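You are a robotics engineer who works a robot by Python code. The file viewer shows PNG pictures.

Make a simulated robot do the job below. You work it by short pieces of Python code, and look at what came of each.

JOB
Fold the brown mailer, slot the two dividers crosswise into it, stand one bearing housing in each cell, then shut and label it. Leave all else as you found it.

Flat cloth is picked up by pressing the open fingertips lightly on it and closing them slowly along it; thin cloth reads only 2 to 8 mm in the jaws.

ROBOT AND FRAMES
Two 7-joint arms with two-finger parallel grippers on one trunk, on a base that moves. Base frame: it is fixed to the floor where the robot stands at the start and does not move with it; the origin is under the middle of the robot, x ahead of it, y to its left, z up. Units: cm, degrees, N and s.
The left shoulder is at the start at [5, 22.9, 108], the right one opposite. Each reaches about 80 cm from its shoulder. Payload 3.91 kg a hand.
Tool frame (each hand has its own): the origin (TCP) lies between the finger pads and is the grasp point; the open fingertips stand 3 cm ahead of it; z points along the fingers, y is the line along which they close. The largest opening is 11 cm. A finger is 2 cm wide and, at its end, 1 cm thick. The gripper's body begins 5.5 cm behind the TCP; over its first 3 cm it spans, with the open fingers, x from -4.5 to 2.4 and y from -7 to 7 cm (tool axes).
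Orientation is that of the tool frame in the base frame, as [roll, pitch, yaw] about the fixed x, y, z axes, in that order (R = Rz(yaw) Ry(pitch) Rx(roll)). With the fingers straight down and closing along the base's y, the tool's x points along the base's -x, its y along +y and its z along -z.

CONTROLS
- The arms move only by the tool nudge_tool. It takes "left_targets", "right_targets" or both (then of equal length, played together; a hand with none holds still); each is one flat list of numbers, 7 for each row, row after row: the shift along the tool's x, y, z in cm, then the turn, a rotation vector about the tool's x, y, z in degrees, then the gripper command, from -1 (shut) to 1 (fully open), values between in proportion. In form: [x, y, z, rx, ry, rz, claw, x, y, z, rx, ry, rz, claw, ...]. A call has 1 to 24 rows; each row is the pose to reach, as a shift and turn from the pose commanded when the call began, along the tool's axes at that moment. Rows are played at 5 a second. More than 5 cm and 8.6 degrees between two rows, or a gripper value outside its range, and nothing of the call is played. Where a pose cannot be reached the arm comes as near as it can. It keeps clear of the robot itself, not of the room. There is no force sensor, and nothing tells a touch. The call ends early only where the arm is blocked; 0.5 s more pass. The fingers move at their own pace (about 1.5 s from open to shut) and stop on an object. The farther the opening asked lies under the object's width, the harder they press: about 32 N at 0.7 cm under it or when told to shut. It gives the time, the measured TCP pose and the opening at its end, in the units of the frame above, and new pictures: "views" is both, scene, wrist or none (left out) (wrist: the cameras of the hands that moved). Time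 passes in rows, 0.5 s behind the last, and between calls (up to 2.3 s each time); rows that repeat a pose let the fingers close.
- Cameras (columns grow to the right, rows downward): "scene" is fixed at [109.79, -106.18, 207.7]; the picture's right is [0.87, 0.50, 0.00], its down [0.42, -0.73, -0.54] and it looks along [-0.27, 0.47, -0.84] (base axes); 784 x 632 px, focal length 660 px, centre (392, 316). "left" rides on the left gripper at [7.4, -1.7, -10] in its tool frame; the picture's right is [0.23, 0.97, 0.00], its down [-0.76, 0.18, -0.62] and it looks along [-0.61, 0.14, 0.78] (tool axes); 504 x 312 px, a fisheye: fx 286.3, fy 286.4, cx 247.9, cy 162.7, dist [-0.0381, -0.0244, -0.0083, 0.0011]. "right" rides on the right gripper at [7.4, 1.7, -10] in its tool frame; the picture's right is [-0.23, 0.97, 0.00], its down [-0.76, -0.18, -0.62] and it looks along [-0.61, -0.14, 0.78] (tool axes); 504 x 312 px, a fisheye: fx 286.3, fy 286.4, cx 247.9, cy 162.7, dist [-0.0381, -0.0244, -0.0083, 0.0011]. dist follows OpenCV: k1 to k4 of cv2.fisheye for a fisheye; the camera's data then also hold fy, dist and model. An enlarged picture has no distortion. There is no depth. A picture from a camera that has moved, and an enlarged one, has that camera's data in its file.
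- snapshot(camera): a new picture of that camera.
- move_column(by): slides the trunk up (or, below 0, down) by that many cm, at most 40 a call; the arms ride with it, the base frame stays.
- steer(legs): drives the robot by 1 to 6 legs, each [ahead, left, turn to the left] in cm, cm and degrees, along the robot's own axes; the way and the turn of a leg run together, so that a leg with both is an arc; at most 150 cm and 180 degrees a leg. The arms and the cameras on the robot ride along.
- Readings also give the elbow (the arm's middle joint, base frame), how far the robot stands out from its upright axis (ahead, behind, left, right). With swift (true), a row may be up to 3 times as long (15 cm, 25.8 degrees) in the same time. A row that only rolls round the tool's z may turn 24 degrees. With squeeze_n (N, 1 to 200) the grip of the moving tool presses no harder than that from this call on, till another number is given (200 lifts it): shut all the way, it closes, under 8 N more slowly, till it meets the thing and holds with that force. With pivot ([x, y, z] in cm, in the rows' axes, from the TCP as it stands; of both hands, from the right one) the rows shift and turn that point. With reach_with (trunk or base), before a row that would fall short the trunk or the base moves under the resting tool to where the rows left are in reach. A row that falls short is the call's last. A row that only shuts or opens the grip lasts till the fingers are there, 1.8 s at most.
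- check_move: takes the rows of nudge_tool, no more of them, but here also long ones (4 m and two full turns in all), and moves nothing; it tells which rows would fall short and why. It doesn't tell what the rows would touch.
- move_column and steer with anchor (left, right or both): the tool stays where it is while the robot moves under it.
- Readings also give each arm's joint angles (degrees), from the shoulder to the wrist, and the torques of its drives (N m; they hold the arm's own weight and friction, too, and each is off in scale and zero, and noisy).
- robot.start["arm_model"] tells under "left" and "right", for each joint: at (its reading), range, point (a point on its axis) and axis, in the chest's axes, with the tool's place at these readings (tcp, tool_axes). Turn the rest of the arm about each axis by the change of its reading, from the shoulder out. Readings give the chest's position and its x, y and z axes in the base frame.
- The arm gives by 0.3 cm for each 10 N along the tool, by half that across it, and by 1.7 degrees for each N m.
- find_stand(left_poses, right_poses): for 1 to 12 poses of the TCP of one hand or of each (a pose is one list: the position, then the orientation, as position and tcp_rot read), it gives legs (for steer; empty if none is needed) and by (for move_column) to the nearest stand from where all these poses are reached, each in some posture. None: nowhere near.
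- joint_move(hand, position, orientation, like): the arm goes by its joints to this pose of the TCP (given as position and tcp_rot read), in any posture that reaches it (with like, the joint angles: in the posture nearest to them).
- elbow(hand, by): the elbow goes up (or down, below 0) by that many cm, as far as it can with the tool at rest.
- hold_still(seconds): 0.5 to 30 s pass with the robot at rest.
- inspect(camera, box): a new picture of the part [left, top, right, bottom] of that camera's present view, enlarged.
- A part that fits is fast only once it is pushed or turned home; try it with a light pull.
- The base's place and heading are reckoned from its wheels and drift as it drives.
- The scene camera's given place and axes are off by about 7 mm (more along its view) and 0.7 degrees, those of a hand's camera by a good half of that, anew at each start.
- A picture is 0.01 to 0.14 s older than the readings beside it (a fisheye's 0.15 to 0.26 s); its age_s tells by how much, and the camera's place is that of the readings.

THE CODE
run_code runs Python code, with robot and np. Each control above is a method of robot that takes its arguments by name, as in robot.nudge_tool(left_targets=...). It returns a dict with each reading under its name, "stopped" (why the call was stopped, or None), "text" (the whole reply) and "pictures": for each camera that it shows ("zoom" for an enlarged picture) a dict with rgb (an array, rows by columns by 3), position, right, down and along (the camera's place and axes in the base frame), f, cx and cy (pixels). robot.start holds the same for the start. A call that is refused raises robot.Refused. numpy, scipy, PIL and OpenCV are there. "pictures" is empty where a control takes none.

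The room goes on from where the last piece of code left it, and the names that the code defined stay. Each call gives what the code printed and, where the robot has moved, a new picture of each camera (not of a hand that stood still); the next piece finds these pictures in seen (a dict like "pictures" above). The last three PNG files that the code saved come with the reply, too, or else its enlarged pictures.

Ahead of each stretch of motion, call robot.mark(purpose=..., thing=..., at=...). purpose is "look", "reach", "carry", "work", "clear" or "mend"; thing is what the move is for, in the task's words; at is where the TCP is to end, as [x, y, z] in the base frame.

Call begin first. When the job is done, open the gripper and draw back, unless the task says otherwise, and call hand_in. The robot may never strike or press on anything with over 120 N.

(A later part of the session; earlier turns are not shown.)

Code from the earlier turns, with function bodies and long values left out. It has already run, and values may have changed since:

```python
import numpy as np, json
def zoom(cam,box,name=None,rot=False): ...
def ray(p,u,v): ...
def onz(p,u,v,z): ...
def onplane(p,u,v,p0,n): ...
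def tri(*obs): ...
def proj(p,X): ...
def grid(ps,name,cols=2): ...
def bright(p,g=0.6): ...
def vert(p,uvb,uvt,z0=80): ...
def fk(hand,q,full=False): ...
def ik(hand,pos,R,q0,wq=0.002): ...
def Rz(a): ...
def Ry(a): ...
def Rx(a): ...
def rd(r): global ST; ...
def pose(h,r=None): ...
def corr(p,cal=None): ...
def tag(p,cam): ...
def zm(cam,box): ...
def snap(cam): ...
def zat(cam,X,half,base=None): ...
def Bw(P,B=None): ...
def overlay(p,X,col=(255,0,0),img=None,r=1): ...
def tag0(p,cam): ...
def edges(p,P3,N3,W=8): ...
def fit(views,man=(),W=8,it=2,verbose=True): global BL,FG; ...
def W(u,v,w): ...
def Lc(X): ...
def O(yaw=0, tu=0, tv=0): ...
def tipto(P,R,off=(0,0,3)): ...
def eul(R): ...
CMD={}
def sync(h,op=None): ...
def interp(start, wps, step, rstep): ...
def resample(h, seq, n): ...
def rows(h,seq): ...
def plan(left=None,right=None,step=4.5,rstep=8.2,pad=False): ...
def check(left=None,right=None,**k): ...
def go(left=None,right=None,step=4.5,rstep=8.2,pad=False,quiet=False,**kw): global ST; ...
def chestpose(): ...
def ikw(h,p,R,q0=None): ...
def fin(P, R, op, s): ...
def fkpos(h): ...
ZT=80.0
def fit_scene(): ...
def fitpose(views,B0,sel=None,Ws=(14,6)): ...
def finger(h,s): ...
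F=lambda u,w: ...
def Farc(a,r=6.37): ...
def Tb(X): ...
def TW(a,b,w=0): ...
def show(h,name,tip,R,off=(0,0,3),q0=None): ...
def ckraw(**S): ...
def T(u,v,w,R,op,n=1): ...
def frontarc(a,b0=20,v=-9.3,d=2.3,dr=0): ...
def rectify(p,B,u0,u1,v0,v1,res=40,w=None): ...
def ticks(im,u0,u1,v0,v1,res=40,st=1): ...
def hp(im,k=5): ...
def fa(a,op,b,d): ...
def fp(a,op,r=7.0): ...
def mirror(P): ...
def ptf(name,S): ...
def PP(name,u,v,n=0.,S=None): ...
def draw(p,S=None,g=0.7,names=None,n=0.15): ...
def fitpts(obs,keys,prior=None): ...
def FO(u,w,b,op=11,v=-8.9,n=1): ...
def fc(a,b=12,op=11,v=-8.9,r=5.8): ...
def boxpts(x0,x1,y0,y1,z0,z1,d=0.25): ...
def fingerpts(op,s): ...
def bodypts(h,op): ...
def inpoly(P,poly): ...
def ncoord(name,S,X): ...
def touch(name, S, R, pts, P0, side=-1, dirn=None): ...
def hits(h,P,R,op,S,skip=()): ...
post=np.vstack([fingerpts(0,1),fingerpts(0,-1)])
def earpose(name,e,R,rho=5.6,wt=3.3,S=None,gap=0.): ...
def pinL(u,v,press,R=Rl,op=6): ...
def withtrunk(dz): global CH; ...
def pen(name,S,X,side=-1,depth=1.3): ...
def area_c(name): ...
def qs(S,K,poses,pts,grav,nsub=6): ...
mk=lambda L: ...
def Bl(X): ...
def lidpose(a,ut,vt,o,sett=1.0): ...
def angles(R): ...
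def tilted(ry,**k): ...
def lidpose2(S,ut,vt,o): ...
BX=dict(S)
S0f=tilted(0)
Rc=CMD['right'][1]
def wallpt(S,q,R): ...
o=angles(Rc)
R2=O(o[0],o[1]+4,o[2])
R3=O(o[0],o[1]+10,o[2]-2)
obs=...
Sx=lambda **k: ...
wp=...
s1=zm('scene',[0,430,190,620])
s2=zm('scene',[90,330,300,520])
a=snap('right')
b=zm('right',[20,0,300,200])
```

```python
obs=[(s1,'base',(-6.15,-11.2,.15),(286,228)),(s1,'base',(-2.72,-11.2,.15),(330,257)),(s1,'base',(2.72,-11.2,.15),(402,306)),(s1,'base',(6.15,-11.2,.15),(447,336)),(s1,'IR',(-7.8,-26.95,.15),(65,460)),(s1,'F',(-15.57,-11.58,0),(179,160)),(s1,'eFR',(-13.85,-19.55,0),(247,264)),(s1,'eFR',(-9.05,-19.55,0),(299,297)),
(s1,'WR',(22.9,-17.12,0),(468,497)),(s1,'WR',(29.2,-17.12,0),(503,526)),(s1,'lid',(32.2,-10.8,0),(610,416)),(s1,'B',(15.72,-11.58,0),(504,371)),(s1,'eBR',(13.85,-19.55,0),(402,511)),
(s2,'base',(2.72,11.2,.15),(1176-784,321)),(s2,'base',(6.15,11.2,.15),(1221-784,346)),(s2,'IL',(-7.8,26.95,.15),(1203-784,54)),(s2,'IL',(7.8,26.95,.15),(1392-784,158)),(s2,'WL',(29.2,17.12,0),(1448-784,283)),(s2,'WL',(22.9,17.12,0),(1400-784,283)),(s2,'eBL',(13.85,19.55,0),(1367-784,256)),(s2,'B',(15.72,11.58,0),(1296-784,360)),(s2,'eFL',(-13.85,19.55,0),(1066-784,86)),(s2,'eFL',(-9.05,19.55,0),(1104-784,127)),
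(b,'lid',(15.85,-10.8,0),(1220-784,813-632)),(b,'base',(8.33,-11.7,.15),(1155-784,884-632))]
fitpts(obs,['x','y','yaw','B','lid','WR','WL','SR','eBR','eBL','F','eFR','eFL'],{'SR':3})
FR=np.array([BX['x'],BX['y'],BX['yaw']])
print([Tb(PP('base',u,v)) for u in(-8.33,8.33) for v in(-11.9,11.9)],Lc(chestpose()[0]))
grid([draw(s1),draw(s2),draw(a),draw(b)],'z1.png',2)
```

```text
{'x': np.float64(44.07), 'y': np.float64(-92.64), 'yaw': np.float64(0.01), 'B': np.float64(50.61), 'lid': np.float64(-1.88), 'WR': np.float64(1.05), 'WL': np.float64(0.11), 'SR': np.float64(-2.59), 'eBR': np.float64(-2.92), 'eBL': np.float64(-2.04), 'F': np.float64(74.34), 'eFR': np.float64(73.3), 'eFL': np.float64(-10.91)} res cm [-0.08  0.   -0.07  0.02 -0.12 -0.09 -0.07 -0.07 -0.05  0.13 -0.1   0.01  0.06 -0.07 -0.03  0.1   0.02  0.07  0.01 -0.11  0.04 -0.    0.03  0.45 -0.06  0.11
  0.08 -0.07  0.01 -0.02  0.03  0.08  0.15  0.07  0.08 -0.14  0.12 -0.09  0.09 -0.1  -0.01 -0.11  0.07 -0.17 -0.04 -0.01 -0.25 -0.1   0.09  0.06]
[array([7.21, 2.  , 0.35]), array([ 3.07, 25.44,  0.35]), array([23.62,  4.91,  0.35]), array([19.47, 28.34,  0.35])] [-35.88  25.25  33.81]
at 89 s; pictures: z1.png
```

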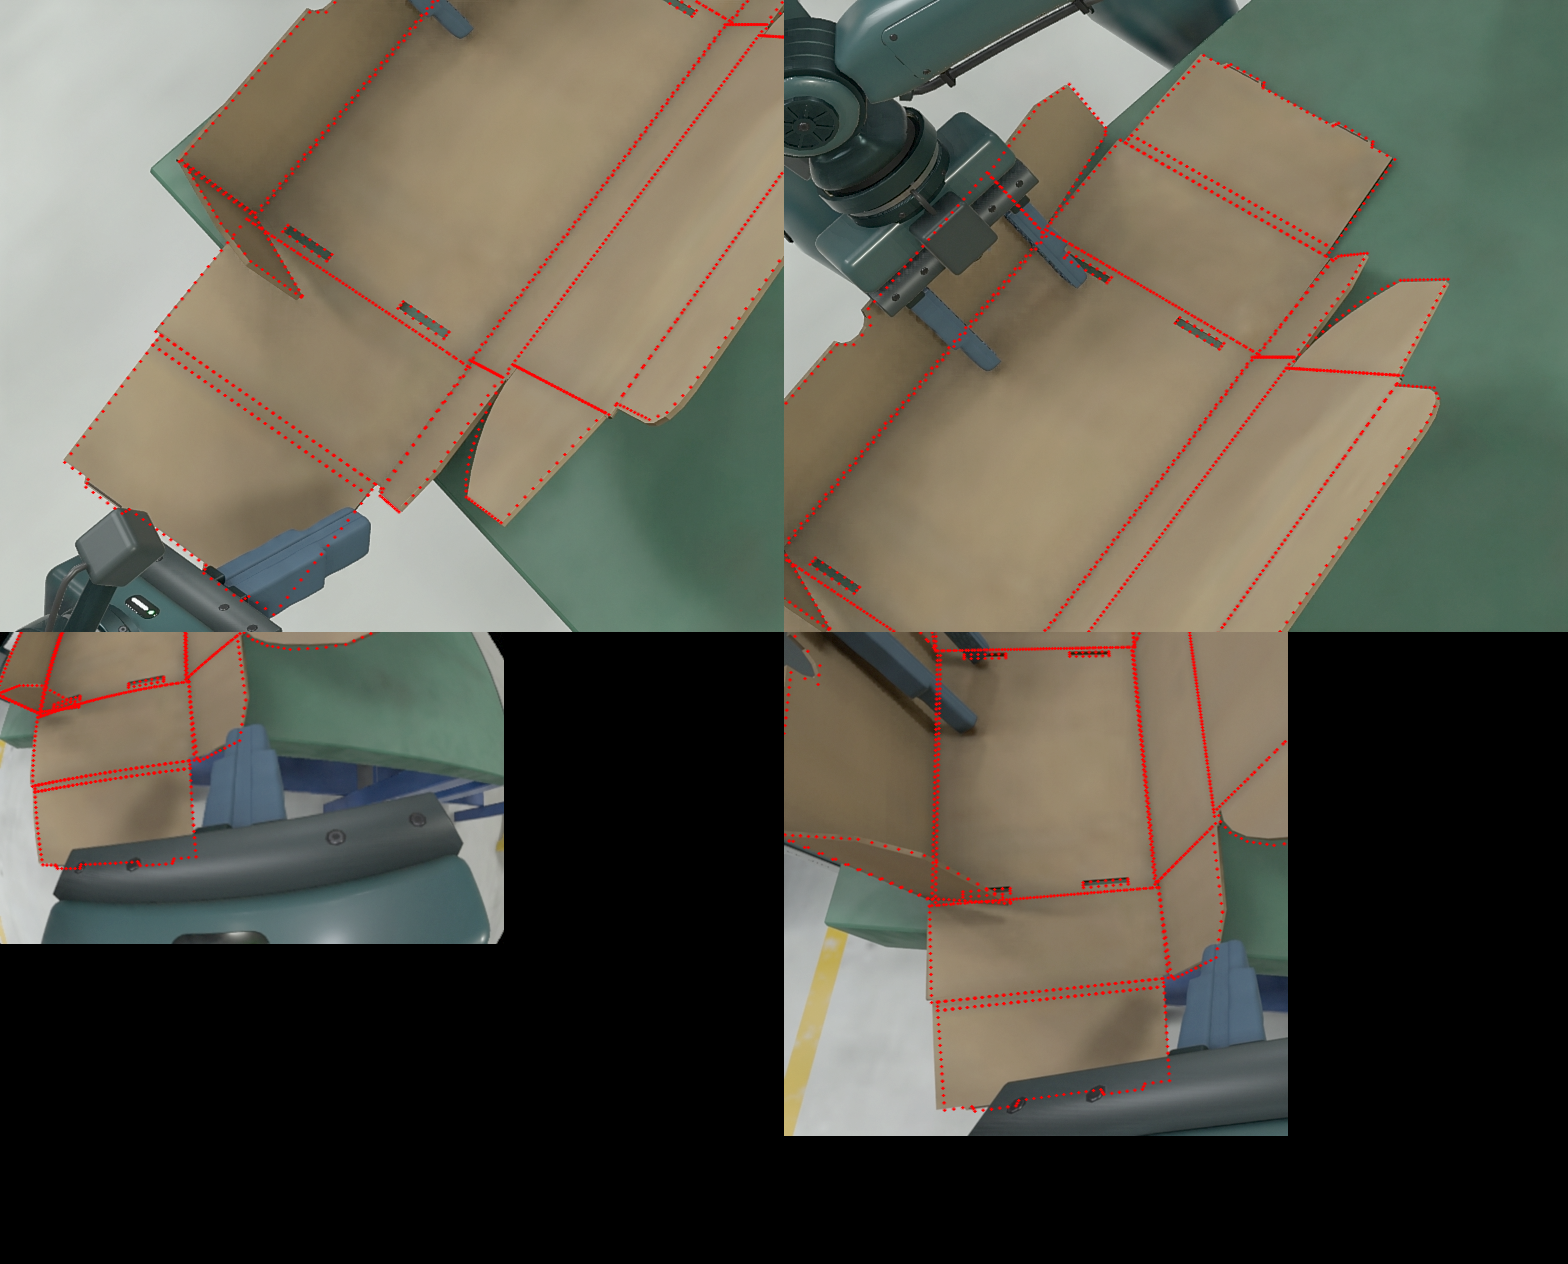

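```python
print(angles(CMD['right'][1]))
def pushpose(name,S,q,o,pts=post,op=0,gap=0.,ref=(0,0,2.6),side=-1):
    R=O(*o) if len(np.shape(o))==1 else o
    P0=tipto(PP(name,q[0],q[1],1.3*side,S),R,ref);P=touch(name,S,R,pts,P0,side)
    return (P+gap*side*ptf(name,S)[0][:,2],R,op)
ES=[(50.6,-3,(-80,10,52),17.6),(60,8,(-75,8,52),17.6),(68,30,(-66,6,48),17.4),(70,55,(-55,6,42),17.3),(67,80,(-44,8,36),17.3),(62,105,(-33,10,30),17.3),(56,128,(-23,13,24),17.3),(51,150,(-15,15,20),17.3)]
wp=[]
for B,e,o,v in ES:
    S=Sx(B=B,eBR=e);w=pushpose('eBR',S,(12.2,-v),o);wp.append(w);X=post@w[1].T+w[0];print(B,e,Lc(w[0]+3*w[1][:,2]),'low',(X[:,2].min()-ZT).round(1),hits('right',w[0],w[1],0,S))
w0=pushpose('eBR',Sx(),(12.2,-17.6),ES[0][2],gap=0.7)
Rv=Rz(FR[2])
pre=[(w0[0]+Rv@[0.3,-3.8,1.6],w0[1],0),w0]
for P,R,o in interp(CMD['right'],pre,1,5): print(hits('right',P,R,0,BX),end='')
print(Lc(w0[0]+3*w0[1][:,2]),Tb(w0[0]+3*w0[1][:,2]),((post@w0[1].T+w0[0])[:,2].min()-ZT).round(1))
ckraw(right=pre+wp)
```

```text
[-79.1   7.9  47.8]
50.6 -3 [ 13.81 -17.1    0.47] low -0.5 {}
60 8 [ 11.79 -17.58   2.41] low 1.4 {}
68 30 [  8.36 -17.1    4.06] low 3.0 {}
70 55 [  5.98 -15.64   4.84] low 3.9 {}
67 80 [  4.96 -13.85   5.49] low 4.7 {}
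62 105 [  5.01 -11.29   5.99] low 5.3 {}
56 128 [ 6.23 -8.86  5.94] low 5.5 {}
51 150 [ 7.8  -7.13  5.28] low 4.7 {}
{}{}{}{}{}{}{}{}{}{}{}{}[ 14.34 -17.07   0.04] [30.44  0.87  0.24] -1.0
right hand would fall short: row 1, 2, 3 (row 1: joint 4 at its end (1 is at the shoulder); short by 5.4 cm and 4.0 degrees; another posture of the arm reaches the last pose; with reach_with the robot looks for a place from which the rows are in reach)
at 89 s; pictures: scene
```

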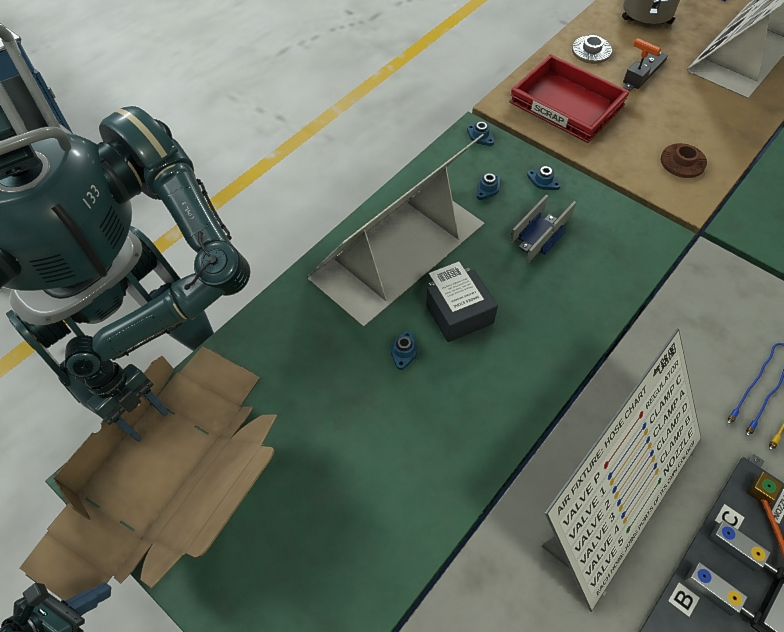

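```python
n=ptf('eBR',BX)[0][:,2]
for tu in(8,15,22,28):
  for tv in(25,35,45,55,65):
    w=pushpose('eBR',BX,(13.0,-18.2),(-75,tu,tv),gap=0.6);q,e,el=ikw('right',w[0],w[1])
    print(tu,tv,Lc(w[0]+3*w[1][:,2]),'low',((post@w[1].T+w[0])[:,2].min()-ZT).round(1),'cross',np.degrees(np.arcsin(-w[1][:,2]@n)).round(0),q[[3,5]].round(0),round(e,1),hits('right',w[0],w[1],0,BX))
```

```text
8 25 [ 15.01 -17.8    0.39] low -0.2 cross 44.0 [48. 85.] 0.0 {}
8 35 [ 14.94 -17.74   0.49] low -0.3 cross 41.0 [35. 89.] 0.0 {}
8 45 [ 14.52 -17.72   0.87] low -0.1 cross 36.0 [ 8. 95.] 0.1 {}
8 55 [ 14.27 -17.69   1.13] low 0.1 cross 31.0 [ 8. 98.] 1.6 {}
8 65 [ 14.04 -17.67   1.38] low 0.2 cross 25.0 [  8. 100.] 3.0 {}
15 25 [ 15.55 -17.77  -0.  ] low -0.7 cross 51.0 [56. 78.] 0.0 {}
15 35 [ 15.47 -17.72   0.1 ] low -0.8 cross 47.0 [46. 82.] 0.0 {}
15 45 [ 14.82 -17.71   0.68] low -0.3 cross 42.0 [35. 87.] 0.0 {}
15 55 [ 14.54 -17.68   0.95] low -0.2 cross 36.0 [ 8. 95.] 0.2 {}
15 65 [ 14.16 -17.68   1.33] low 0.1 cross 30.0 [ 8. 98.] 1.6 {}
22 25 [ 16.33 -17.73  -0.59] low -1.3 cross 57.0 [62. 70.] 0.0 {}
22 35 [ 15.81 -17.71  -0.13] low -1.1 cross 53.0 [55. 74.] 0.0 {}
22 45 [ 15.11 -17.7    0.49] low -0.6 cross 48.0 [47. 79.] 0.0 {}
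22 55 [ 14.82 -17.68   0.77] low -0.4 cross 42.0 [33. 86.] 0.0 {}
22 65 [ 14.39 -17.68   1.18] low -0.0 cross 35.0 [ 8. 95.] 0.2 {}
28 25 [ 17.35 -17.67  -1.38] low -2.2 cross 63.0 [64. 63.] 0.0 {}
28 35 [ 16.13 -17.7   -0.34] low -1.3 cross 58.0 [61. 67.] 0.0 {}
28 45 [ 15.39 -17.7    0.3 ] low -0.8 cross 52.0 [54. 72.] 0.0 {}
28 55 [ 15.08 -17.68   0.6 ] low -0.6 cross 46.0 [44. 78.] 0.0 {}
28 65 [ 14.62 -17.68   1.03] low -0.2 cross 40.0 [31. 86.] 0.0 {}
at 89 s; pictures: none, as the robot has not moved
```

```python
ES=[(50.6,-3,(-75,15,44),(13.2,18.5)),(60,8,(-72,13,44),(13.0,18.2)),(68,30,(-64,10,43),(12.6,17.7)),(70,55,(-54,8,39),(12.1,17.4)),(67,80,(-44,9,34),(11.7,17.3)),(62,105,(-33,11,29),(11.4,17.3)),(56,128,(-23,13,24),(11.2,17.3)),(50,148,(-15,15,20),(11.2,17.3)),(46,158,(-12,15,18),(11.2,17.3))]
wp=[]
for B,e,o,q in ES:
    S=Sx(B=B,eBR=e);w=pushpose('eBR',S,(q[0],-q[1]),o);wp.append(w);X=post@w[1].T+w[0];print(B,e,Lc(w[0]+3*w[1][:,2]),'low',(X[:,2].min()-ZT).round(1),hits('right',w[0],w[1],0,S))
w0=pushpose('eBR',Sx(),(13.2,-18.5),ES[0][2],gap=0.55)
pre=[(w0[0]-3.5*w0[1][:,2],w0[1],0,2),w0+(2,)]
for P,R,o in interp(CMD['right'],pre,1,5): print(hits('right',P,R,0,BX),end='')
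print(Tb(w0[0]+3*w0[1][:,2]),((post@w0[1].T+w0[0])[:,2].min()-ZT).round(1))
ckraw(right=[x[:3] for x in pre+wp])
robot.mark(purpose='reach',thing='back right ear of the mailer',at=list(w0[0]))
go(right=pre)
a=zm('right',[130,0,370,200])
robot.mark(purpose='work',thing='fold in the back right ear',at=list(wp[-1][0]))
go(right=wp[:5])
b=zm('right',[130,0,370,200]);s1=zm('scene',[0,430,190,620])
grid([draw(a),draw(b,Sx(B=67,eBR=80)),draw(s1,Sx(B=67,eBR=80))],'z1.png',2)
```

```text
50.6 -3 [ 14.34 -18.05   1.33] low 0.3 {}
60 8 [ 12.21 -18.23   3.08] low 2.1 {}
68 30 [  8.42 -17.4    4.46] low 3.5 {}
70 55 [  5.87 -15.69   4.77] low 3.9 {}
67 80 [  4.77 -13.88   5.02] low 4.2 {}
62 105 [  4.64 -11.31   5.29] low 4.7 {}
56 128 [ 5.67 -8.86  5.11] low 4.6 {}
50 148 [ 7.14 -7.26  4.62] low 4.1 {}
46 158 [ 8.11 -6.59  4.08] low 3.6 {}
{}{}{}{}{}{}{}{}{}[31.01 -0.01  1.18] 0.0
every row is in reach
right t 90.7 tip [ 14.89 -17.92   1.03] err [0.14 0.11 0.05] rot err [-0.09  0.19 -0.08] w 0.01 q [  56.   36.  -39.   35.  -82.   87. -126.] tq [15.19, 4.08, 4.31, 2.68, 0.69, 0.04, -0.14]
right t 92.7 tip [  4.69 -13.81   5.01] err [-0.09  0.08 -0.01] rot err [-0.12 -0.25  0.13] w 0.01 q [  39.   57.  -36.   86.  -82.   83. -131.] tq [10.89, 6.18, 6.8, 1.97, 0.75, -0.17, -0.14]
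at 93 s; pictures: scene, right, z1.png
```

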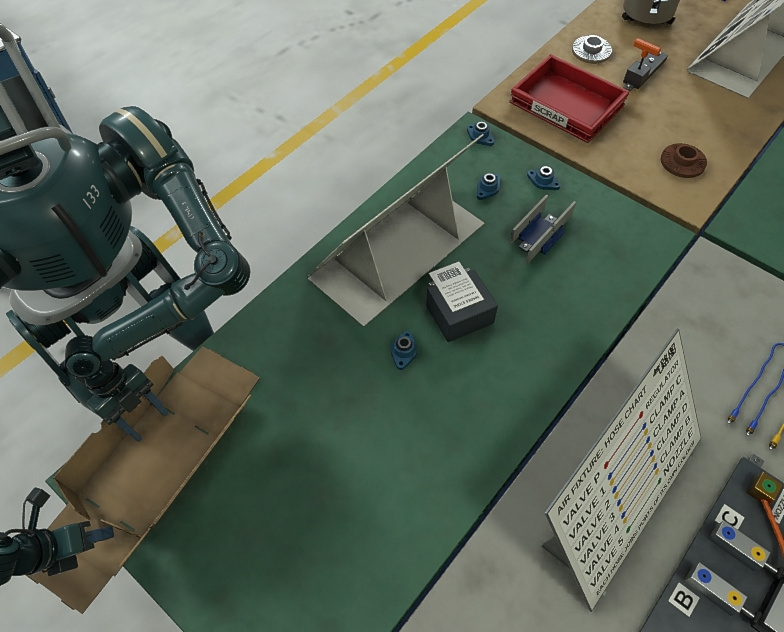

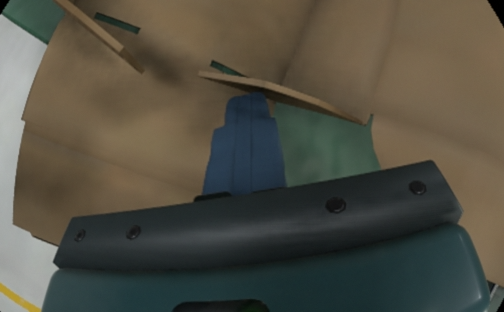

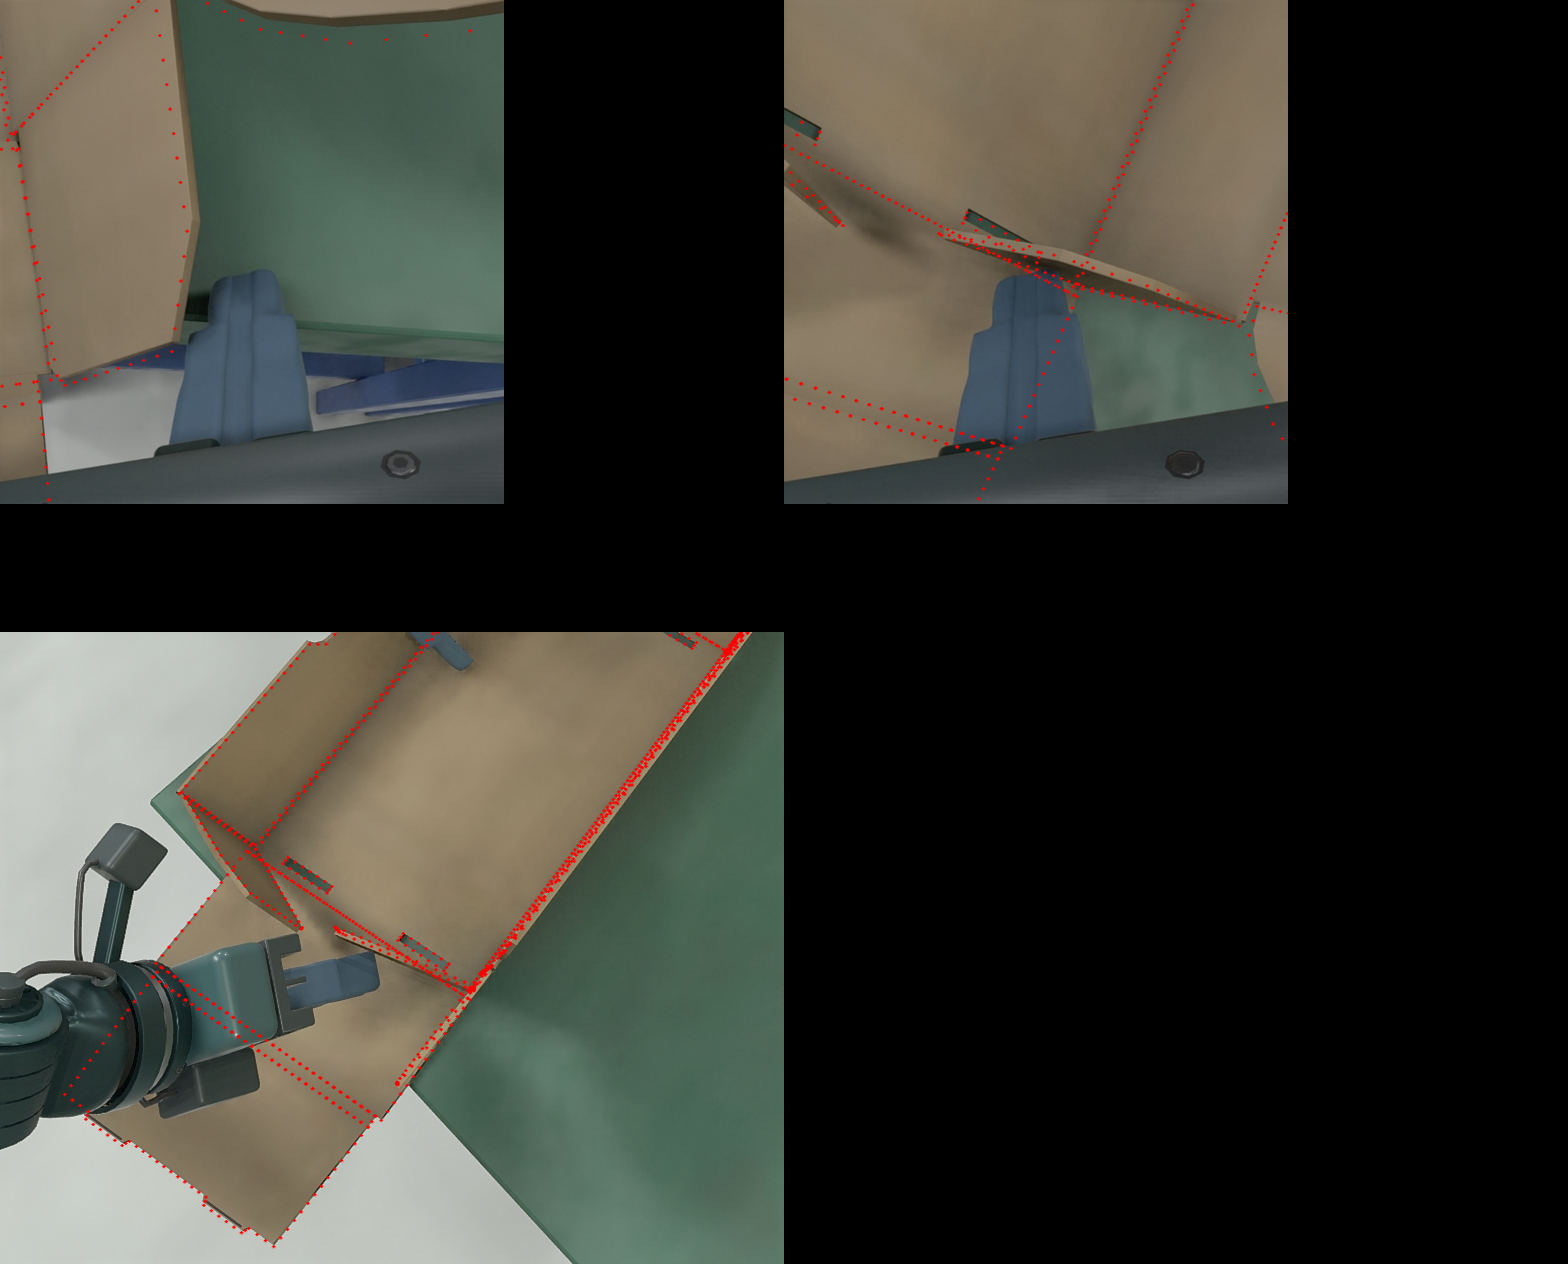

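```python
ES2=[(64,105,(-33,11,29),(11.6,17.3)),(62,128,(-23,13,24),(11.5,17.3)),(59,143,(-17,15,21),(11.5,17.3)),(56,155,(-13,15,19),(11.5,17.3))]
wp=[pushpose('eBR',Sx(B=B,eBR=e),(q[0],-q[1]),o) for B,e,o,q in ES2]
bk=[pushpose('eBR',Sx(B=B,eBR=e),(q[0],-q[1]),o) for B,e,o,q in [(57,130,(-14,10,18),(11.6,17.3)),(55,105,(-14,4,17),(11.8,17.3)),(53,82,(-14,-2,16),(12.0,17.3))]]
def eargrip(name,S,s=5.2,h=0.55,psi=8,back=0.,op=0,flip=False):
    su=-1 if name[1]=='F' else 1;sv=1 if name[2]=='L' else -1
    Rp,t=ptf(name,S);eh=Rp[:,0]*su;es=Rp[:,1]*sv
    d=-(np.cos(np.radians(psi))*eh+np.sin(np.radians(psi))*es);x=np.cos(np.radians(psi))*es-np.sin(np.radians(psi))*eh
    if flip:x=-x
    R=np.c_[x,np.cross(d,x),d]
    return (tipto(PP(name,su*(8.33+h),sv*(11.58+s),0,S),R)-back*d,R,op)
g=eargrip('eBR',Sx(B=52,eBR=76),back=8.0,op=4.5);print(angles(g[1]),Lc(g[0]+3*g[1][:,2]),hits('right',*g,Sx(B=52,eBR=76)))
mid=(bk[-1][0]+Rv@[1.5,-1.6,5.0],O(-10,-12,12),1.5)
gg=eargrip('eBR',Sx(B=52,eBR=76),op=4.5);gf=eargrip('eBR',Sx(B=88,eBR=90))
print(hits('right',*gg,Sx(B=52,eBR=76)),hits('right',*gf,Sx(B=88,eBR=90)),angles(gf[1]),Lc(gf[0]+3*gf[1][:,2]))
ckraw(right=wp+bk+[mid,g,gg,gf])
```

```text
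[ 12.7 -30.2   2.2] [  8.72 -13.11  10.6 ] {}
{} {'feBR': np.float64(1.5)} [0. 6. 0.] [  3.15 -11.58   0.88]
right hand would fall short: row 9, 10 (row 9: joint 6, 7 at its end (1 is at the shoulder); short by 1.7 cm and 12.0 degrees; another posture of the arm reaches the last pose; with reach_with the robot looks for a place from which the rows are in reach)
at 93 s; pictures: scene
```

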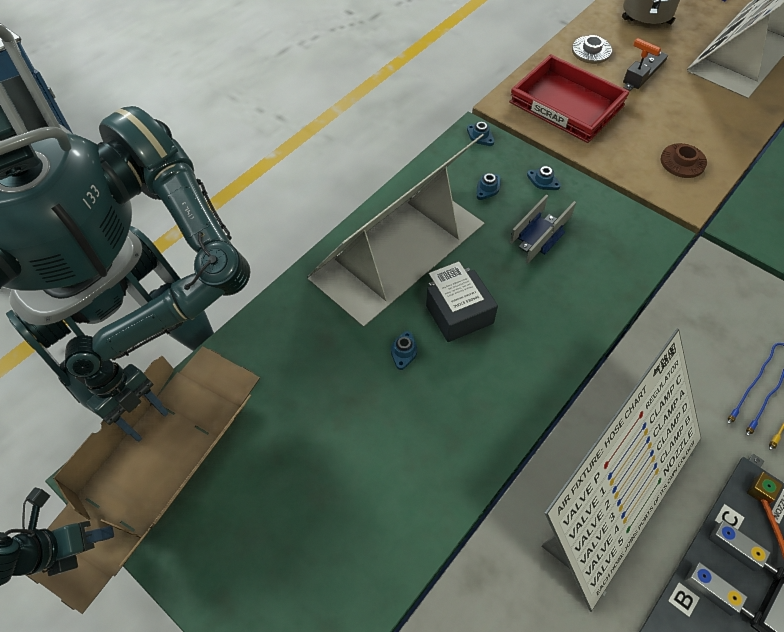

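```python
for psi in(16,20):
    g=eargrip('eBR',Sx(B=52,eBR=88),s=4.7,psi=psi,back=7.5,op=6.5);gg=eargrip('eBR',Sx(B=52,eBR=88),s=4.7,psi=psi,op=6.5);gf=eargrip('eBR',Sx(B=88,eBR=90),s=4.7,psi=psi,op=0.3)
    mid=(bk[-1][0]+Rv@[1.2,-1.6,5.0],O(-10,-10,12),1.5)
    print(angles(g[1]),hits('right',*g,Sx(B=52,eBR=76)),hits('right',*gg,Sx(B=52,eBR=76)),hits('right',*gf,Sx(B=88,eBR=90)),angles(gf[1]),ikw('right',g[0],g[1]),ikw('right',gg[0],gg[1]))
    ckraw(right=wp+bk+[mid,g,gg,gf])
```

```text
[  1.7 -22.    0.6] {} {} {'feBR': np.float64(1.6)} [ 0. 14.  0.] (array([  81.9 ,   34.79,  -80.84,   65.01,  -90.24,  112.  , -162.45]), np.float64(0.0022685041958655163), array([-13.16, -19.3 ,  30.42])) (array([  65.48,   36.92,  -66.48,   71.84, -102.85,  112.  , -161.33]), np.float64(0.0012878020649246496), array([-15.81, -19.86,  23.83]))
every row is in reach
[  1.7 -18.    0.7] {} {} {'feBR': np.float64(1.6)} [ 0. 18.  0.] (array([  78.03,   38.08,  -73.69,   71.96,  -94.4 ,  112.  , -159.85]), np.float64(0.0017425715355022862), array([-14.67, -20.56,  29.09])) (array([  62.25,   38.77,  -61.76,   76.77, -105.83,  110.92, -160.21]), np.float64(0.0010052787793078694), array([-17.04, -20.51,  22.92]))
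every row is in reach
at 93 s; pictures: scene
```

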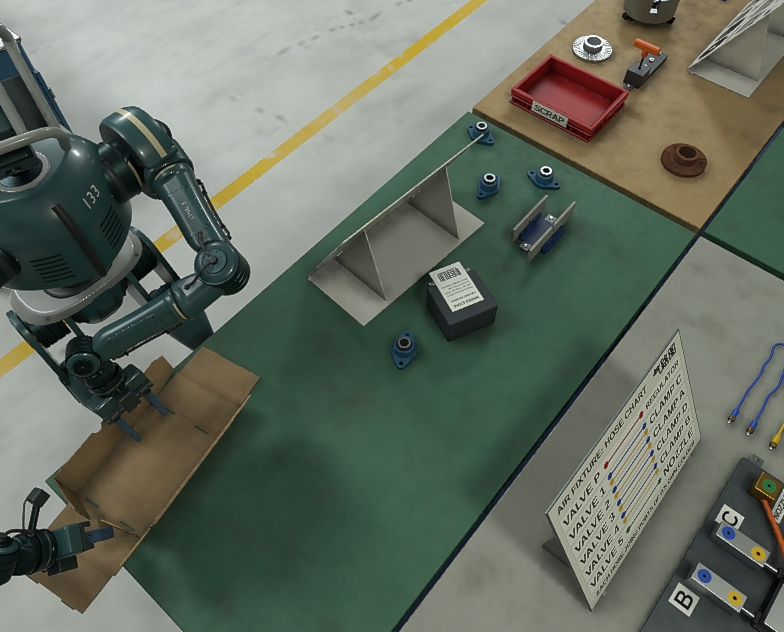

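```python
robot.mark(purpose='work',thing='fold in the back right ear',at=list(wp[-1][0]))
go(right=wp)
b=zm('right',[130,0,370,200])
g=eargrip('eBR',Sx(B=52,eBR=86),s=4.7,psi=19,back=8.0,op=6.5)
robot.mark(purpose='reach',thing='back right ear, to hold the back wall upright',at=list(g[0]+8*g[1][:,2]))
go(right=bk+[mid,g+(2,)])
BX.update(B=52,eBR=76)
a=zm('right',[100,0,400,200]);s1=zm('scene',[0,430,190,620])
grid([draw(b,Sx(B=56,eBR=155)),draw(a),draw(s1)],'z1.png',2)
```

```text
right t 94.2 tip [ 7.37 -6.82  4.36] err [ 0.15  0.   -0.08] rot err [ 0.18 -0.15  0.02] w 0.01 q [  41.   52.  -42.  102. -106.   79. -141.] tq [10.56, 5.03, 7.01, 2.01, 0.39, -0.48, -0.12]
right t 96.4 tip [  7.65 -12.04  10.98] err [ 0.07  0.06 -0.05] rot err [-0.1  -0.02 -0.07] w 6.54 q [  82.   38.  -79.   69.  -91.  111. -163.] tq [15.16, 1.28, 6.95, 0.62, 0.14, 0.14, -0.08]
at 96 s; pictures: scene, right, z1.png
```

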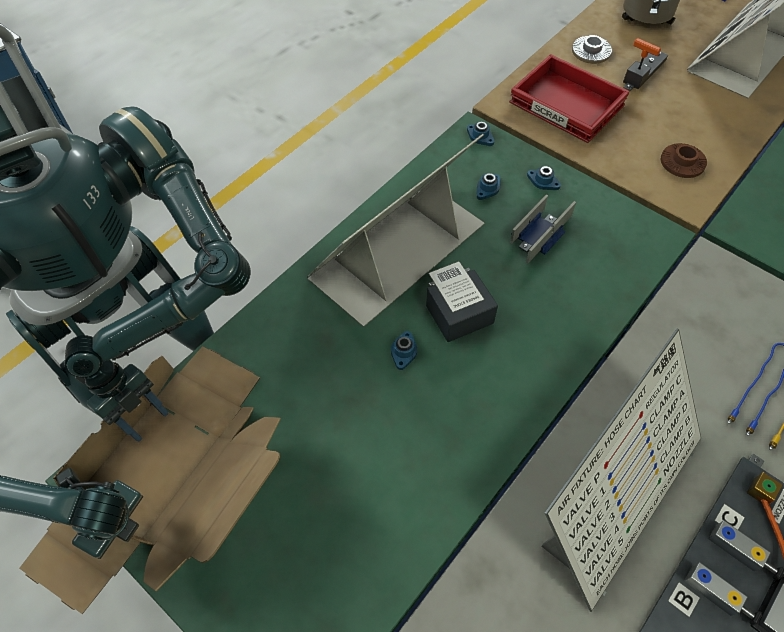

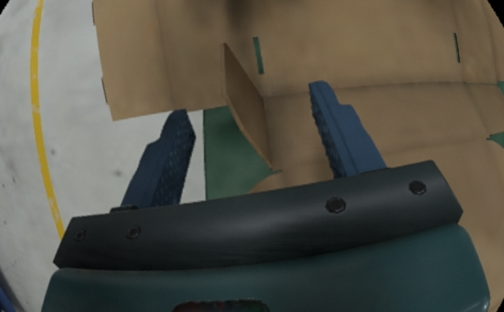

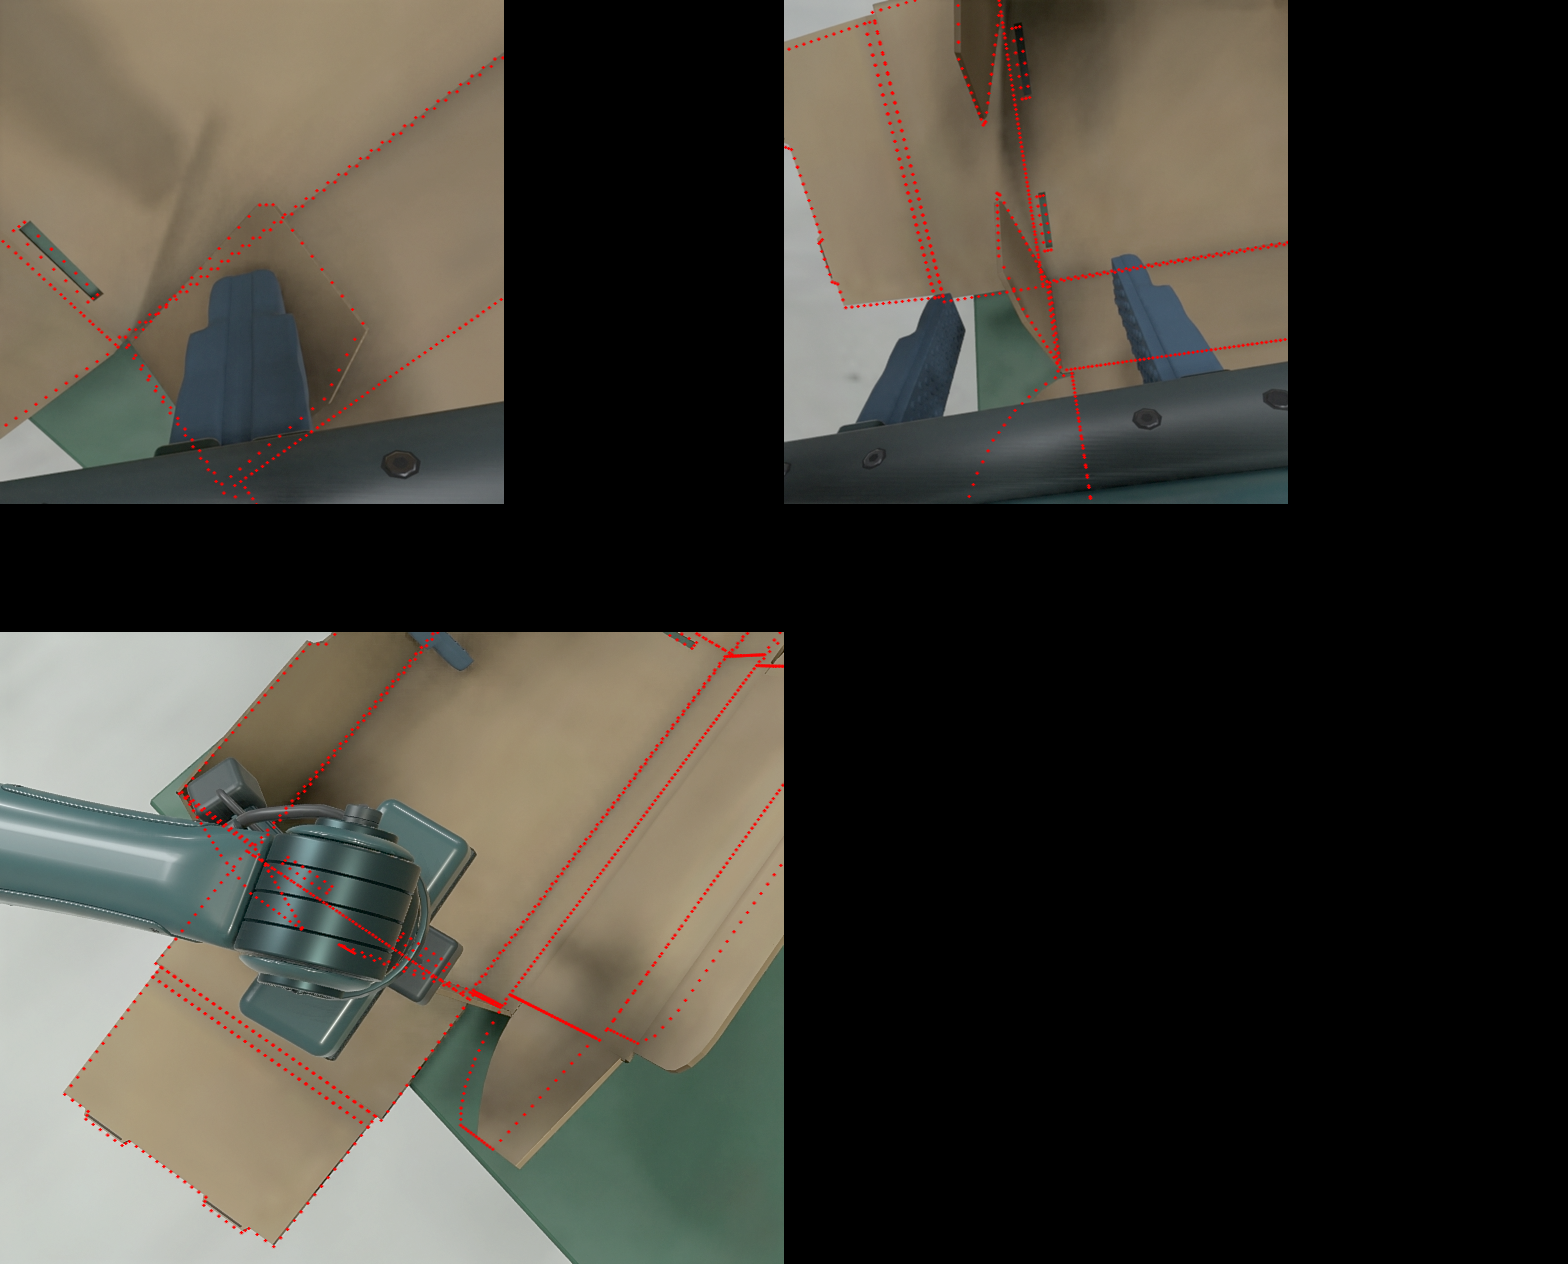

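```python
BX.update(B=48,eBR=77)
def lowest(w,op): return (np.vstack([fingerpts(op,1),fingerpts(op,-1)])@w[1].T+w[0])[:,2].min()-ZT
for h in(0.3,0.4,0.5): print(h,lowest(eargrip('eBR',Sx(B=88.5,eBR=90),s=4.7,h=h,psi=19),0.3))
hh=0.35
g1=eargrip('eBR',Sx(B=48,eBR=86),s=4.7,h=hh,psi=19,back=4,op=5);g2=eargrip('eBR',Sx(B=48,eBR=86),s=4.7,h=hh,psi=19,op=4)
print(hits('right',*g1,BX),hits('right',*g2,BX))
up=[eargrip('eBR',Sx(B=B,eBR=e),s=4.7,h=hh,psi=19,op=0) for B,e in((55,87),(62,88),(69,89),(76,90),(83,90),(88.5,90))]
ckraw(right=[g1,g2]+up)
```

```text
0.3 0.272223055035397
0.4 0.3721887875329628
0.5 0.4721545200305144
{} {}
every row is in reach
at 96 s; pictures: scene
```

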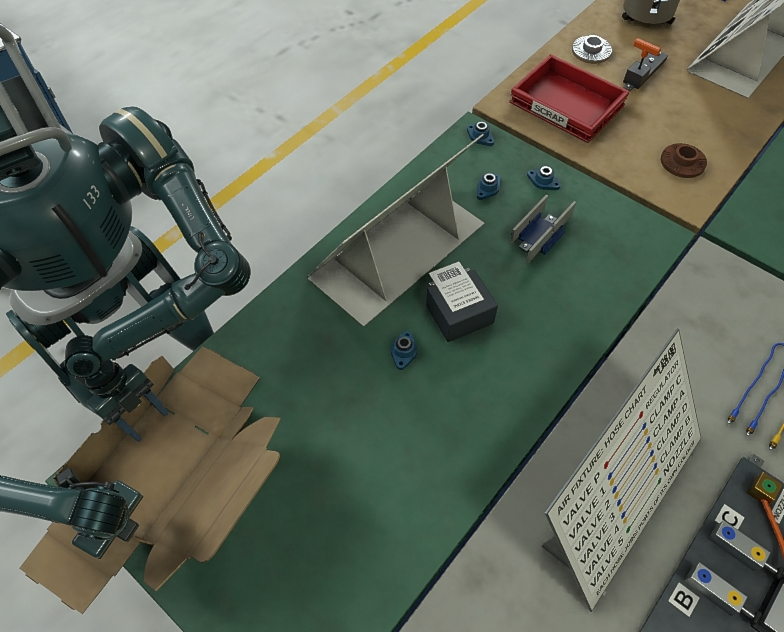

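```python
go(right=[g1,g2+(2,),(None,None,0)])
a=zm('right',[100,0,400,200])
robot.mark(purpose='work',thing='hold the back wall upright by its ear',at=list(up[-1][0]))
go(right=up+[(up[-1][0]+[0,0,-0.3],None,0)])
BX.update(B=88.5,eBR=90)
b=zm('right',[100,0,400,200]);s1=zm('scene',[0,430,190,620]);s2=zm('scene',[90,330,300,520])
grid([draw(s1),draw(s2),draw(a,Sx(B=48,eBR=86)),draw(b)],'z1.png',2)
```

```text
right t 98.7 tip [  5.07 -11.86   3.53] err [-0.    0.07 -0.02] rot err [-0.38  0.07 -0.05] w 0.22 q [  78.   38.  -89.   69.  -87.  102. -163.] tq [16.16, -0.56, 7.02, 0.51, 0.62, 0.21, -0.17]
right t 100.4 tip [  3.78 -11.45   0.61] err [0.15 0.14 0.3 ] rot err [-0.09  0.3  -0.33] w 0.22 q [  69.   64.  -88.  112. -117.   64. -139.] tq [8.42, 1.32, 6.31, 1.41, 0.05, -0.62, -0.15]
at 100 s; pictures: scene, right, z1.png
```

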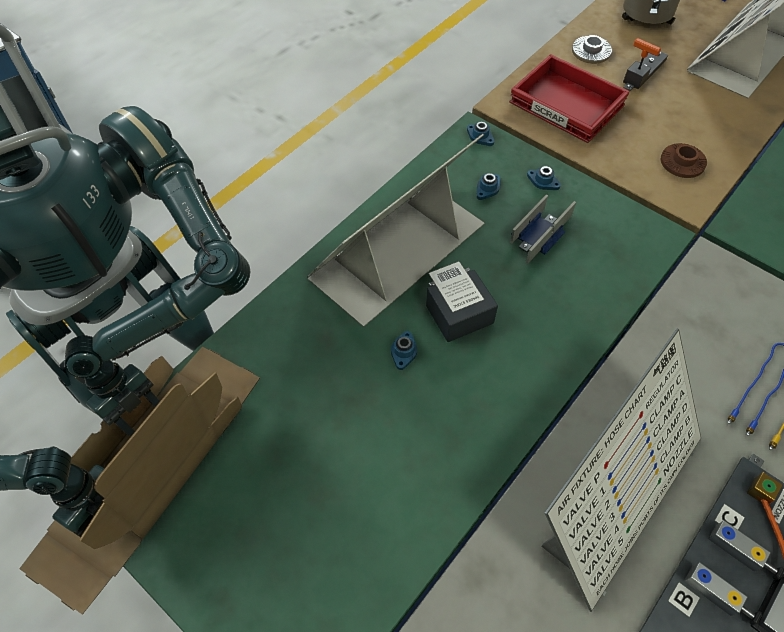

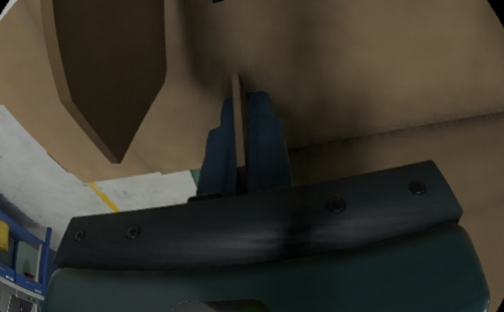

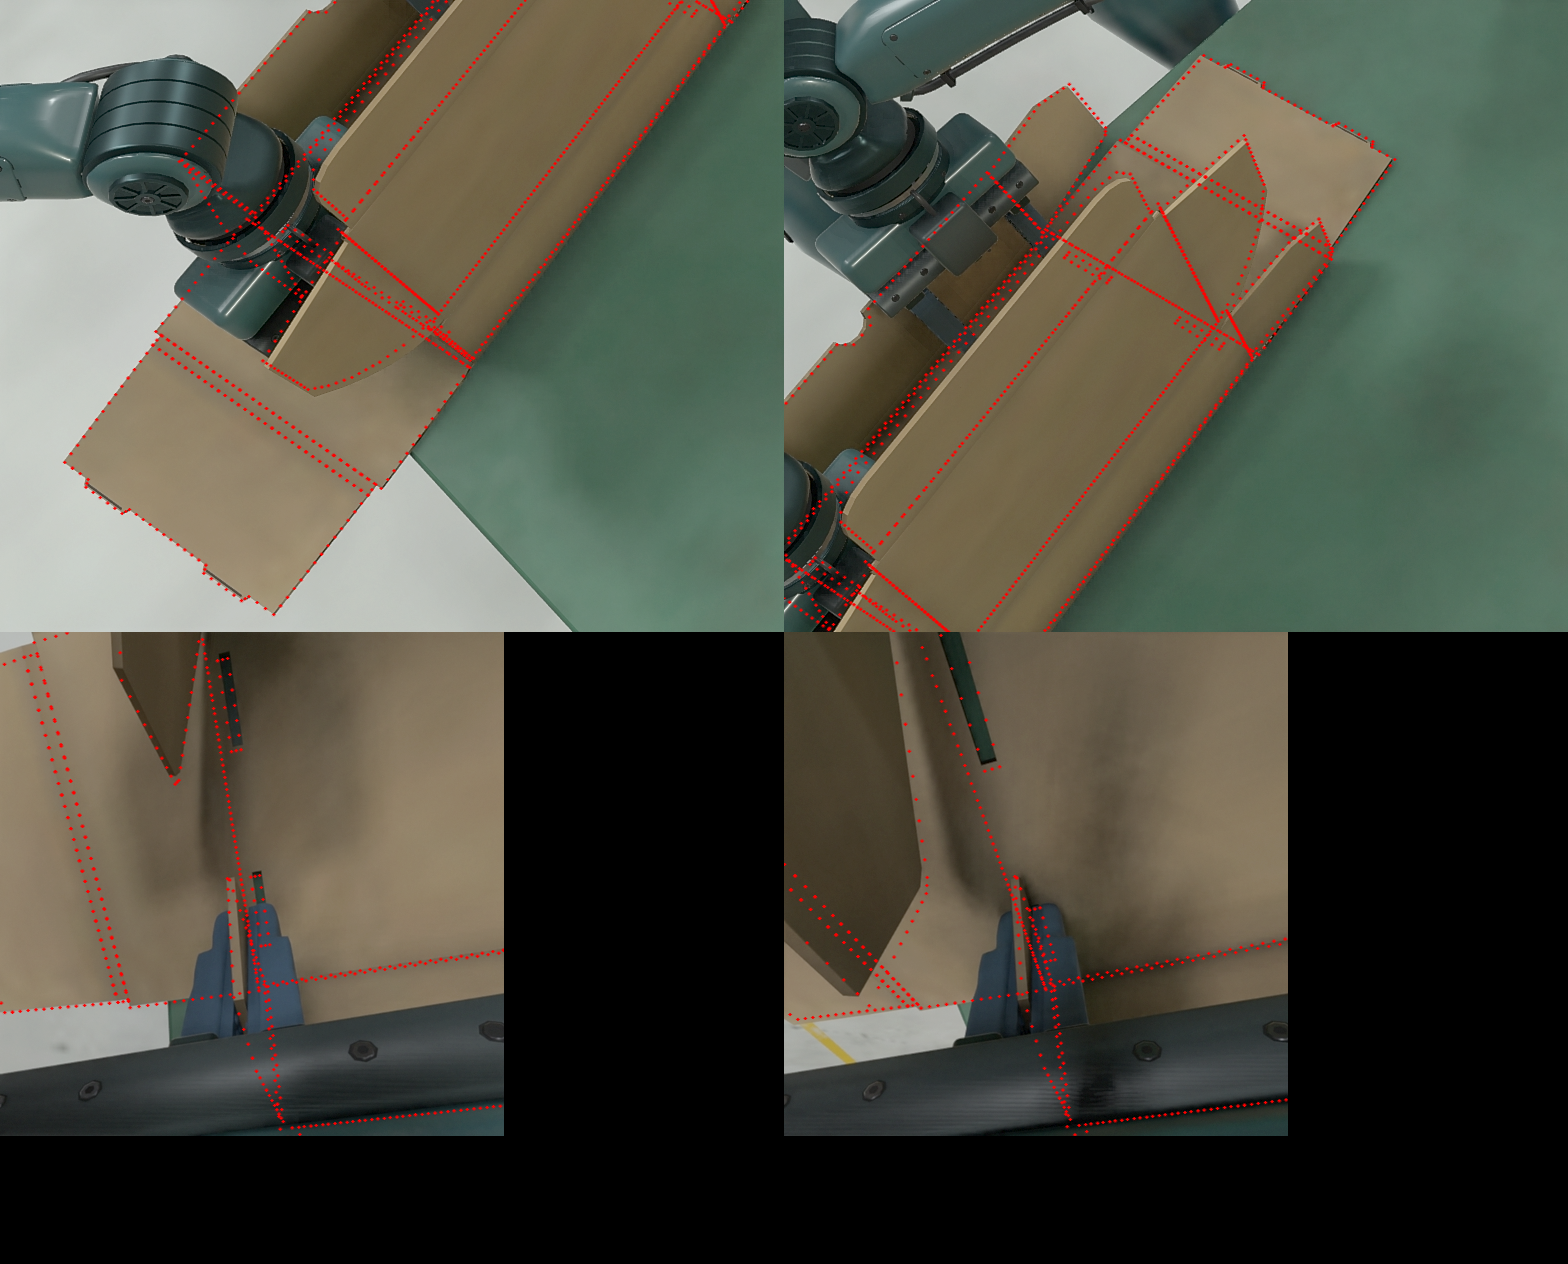

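```python
BX.update(B=88)
Lc0=CMD['left'];print(angles(Lc0[1]),Lc(Lc0[0]+3*Lc0[1][:,2]))
es=[-11,8,28,48,68,88,108,125,140,152];ys=np.linspace(55,25,len(es))
wpF=[(earpose('eFL',e,O(y,4,0),rho=6.0,wt=2.3),O(y,4,0),0) for e,y in zip(es,ys)]
p0=earpose('eFL',-11,O(55,4,0),rho=6.0,wt=2.3,gap=1.0)
l1=(Lc0[0]-3.0*Lc0[1][:,2]+[0,0,0.8],Lc0[1],5)
preF=[l1+(2,),T(-8.0,9,9.5,O(12,15,0),2.5),(p0+[0,0,7.0]+Rv@[0.5,-0.5,0],O(52,5,0),0),(p0,O(55,4,0),0,2)]
print([hits('left',P,R,o,BX,skip=('base',)) for P,R,o in interp(CMD['left'],preF,1.5,5)])
for w,e in zip(wpF,es): print(e,Lc(w[0]+3*w[1][:,2]),hits('left',*w,Sx(eFL=e)))
outF=[(wpF[-2][0]+[0,0,1.2],wpF[-2][1],0),(wpF[-4][0]+[0,0,5.6],O(32,4,-5),0),T(1,19,9,O(50,5,-18),0),T(8,23,6,O(65,5,-30),0)]
EB=[(-2,(72,2,-34)),(15,(68,2,-34)),(35,(60,3,-33)),(58,(52,5,-31)),(80,(44,8,-28)),(102,(35,12,-24)),(122,(26,16,-20)),(138,(19,18,-17)),(152,(14,20,-14))]
wpB=[pushpose('eBL',Sx(eBL=e),(12.0,17.4),o) for e,o in EB]
w0=pushpose('eBL',BX,(12.0,17.4),EB[0][1],gap=0.9)
preB=outF+[(w0[0]+Rv@[0,3.8,1.0],w0[1],0),w0]
CM=list(wpF[-1]);print([hits('left',P,R,o,Sx(eFL=75)) for P,R,o in interp(CM,preB,1.5,5)][4:])
for w,(e,o) in zip(wpB,EB): print(e,Lc(w[0]+3*w[1][:,2]),hits('left',*w,Sx(eFL=75,eBL=e)))
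ckraw(left=[x[:3] for x in preF+wpF[::2]+preB+wpB])
```

```text
[-9.8 23.9 -2. ] [-4.77  6.51  0.05]
[{}, {}, {}, {}, {}, {}, {}, {}, {}, {}, {}, {}, {}, {}, {}, {}, {}, {}, {}, {}, {}, {}]
-11 [-12.72  16.95   1.64] {}
8 [-10.81  17.9    2.17] {}
28 [-8.39 18.01  2.75] {}
48 [-6.15 17.2   3.28] {}
68 [-4.46 15.78  3.7 ] {}
88 [-3.34 13.72  3.95] {}
108 [-3.05 11.34  4.01] {}
125 [-3.48  9.38  3.91] {}
140 [-4.31  7.88  3.7 ] {}
152 [-5.26  6.88  3.47] {}
[{}, {}, {}, {}, {}, {}, {}, {}, {}, {}, {}, {}, {}, {}, {}, {}, {}, {}, {}, {}, {'bWL': np.float64(1.6)}, {'bWL': np.float64(1.7)}]
-2 [10.7  17.1   3.41] {'bWL': np.float64(2.0)}
15 [ 8.64 17.43  3.48] {}
35 [ 6.43 17.03  3.55] {}
58 [ 4.21 15.51  3.63] {}
80 [ 3.06 13.94  3.66] {}
102 [ 2.53 11.71  3.67] {}
122 [2.97 9.43 3.65] {}
138 [3.55 8.17 3.63] {}
152 [4.46 7.1  3.6 ] {}
every row is in reach
at 100 s; pictures: scene
```

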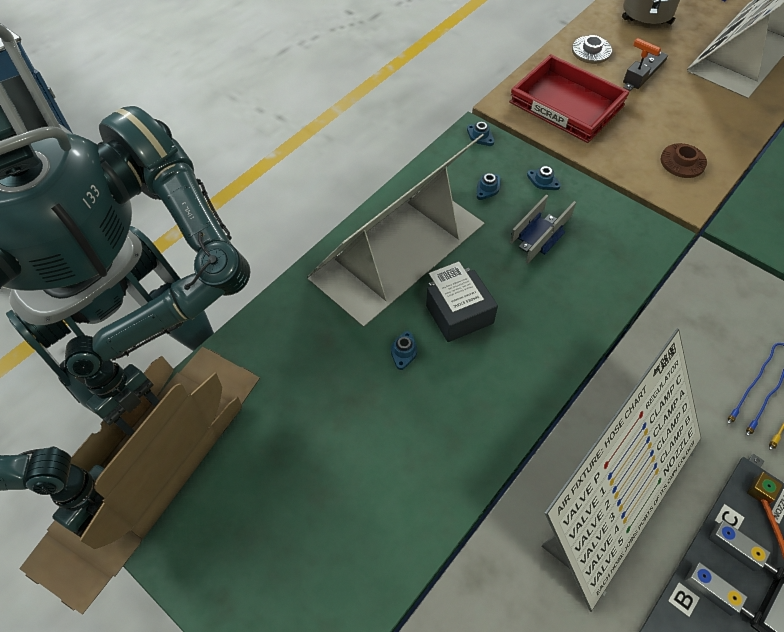

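```python
robot.mark(purpose='reach',thing='front left ear of the mailer',at=list(p0))
go(left=preF,right=[(CMD['right'][0]+[0,0,-0.5],None,0)],pad=True)
a=zm('left',[130,0,370,200])
robot.mark(purpose='work',thing='fold in the front left ear',at=list(wpF[-1][0]))
go(left=wpF)
b=zm('left',[130,0,370,200]);s2=zm('scene',[90,330,300,520])
EB=[(-2,(42,2,-42)),(15,(42,2,-40)),(35,(41,3,-36)),(58,(39,5,-32)),(80,(35,8,-28)),(102,(30,12,-24)),(122,(24,16,-20)),(138,(19,18,-17)),(152,(14,20,-14))]
grid([draw(a),draw(b,Sx(eFL=152)),draw(s2,Sx(eFL=152))],'z1.png',2)
```

```text
left t 103.5 tip [-13.65  17.05   1.74] err [0.05 0.3  0.1 ] rot err [-0.12 -0.19  0.12] w 0.01 q [  74.    4. -101.  122. -113.   91.    6.] tq [12.19, -2.05, 2.9, 2.6, -0.09, 0.17, 0.16]
right t 103.5 tip [  3.84 -11.41   0.6 ] err [0.2  0.17 0.78] rot err [-0.    0.   -0.21] w 0.22 q [  68.   64.  -88.  112. -117.   64. -139.] tq [5.68, 0.29, 3.66, 0.08, 0.1, -0.77, -0.11]
left t 106.4 tip [-5.07  7.15  3.49] err [0.18 0.28 0.02] rot err [-0.16 -0.16  0.13] w 0.01 q [  81.   -5.  -97.   93. -104.   85.  -43.] tq [14.56, -1.23, 3.53, 1.56, 0.0, 0.05, 0.08]
at 106 s; pictures: scene, left, z1.png
```

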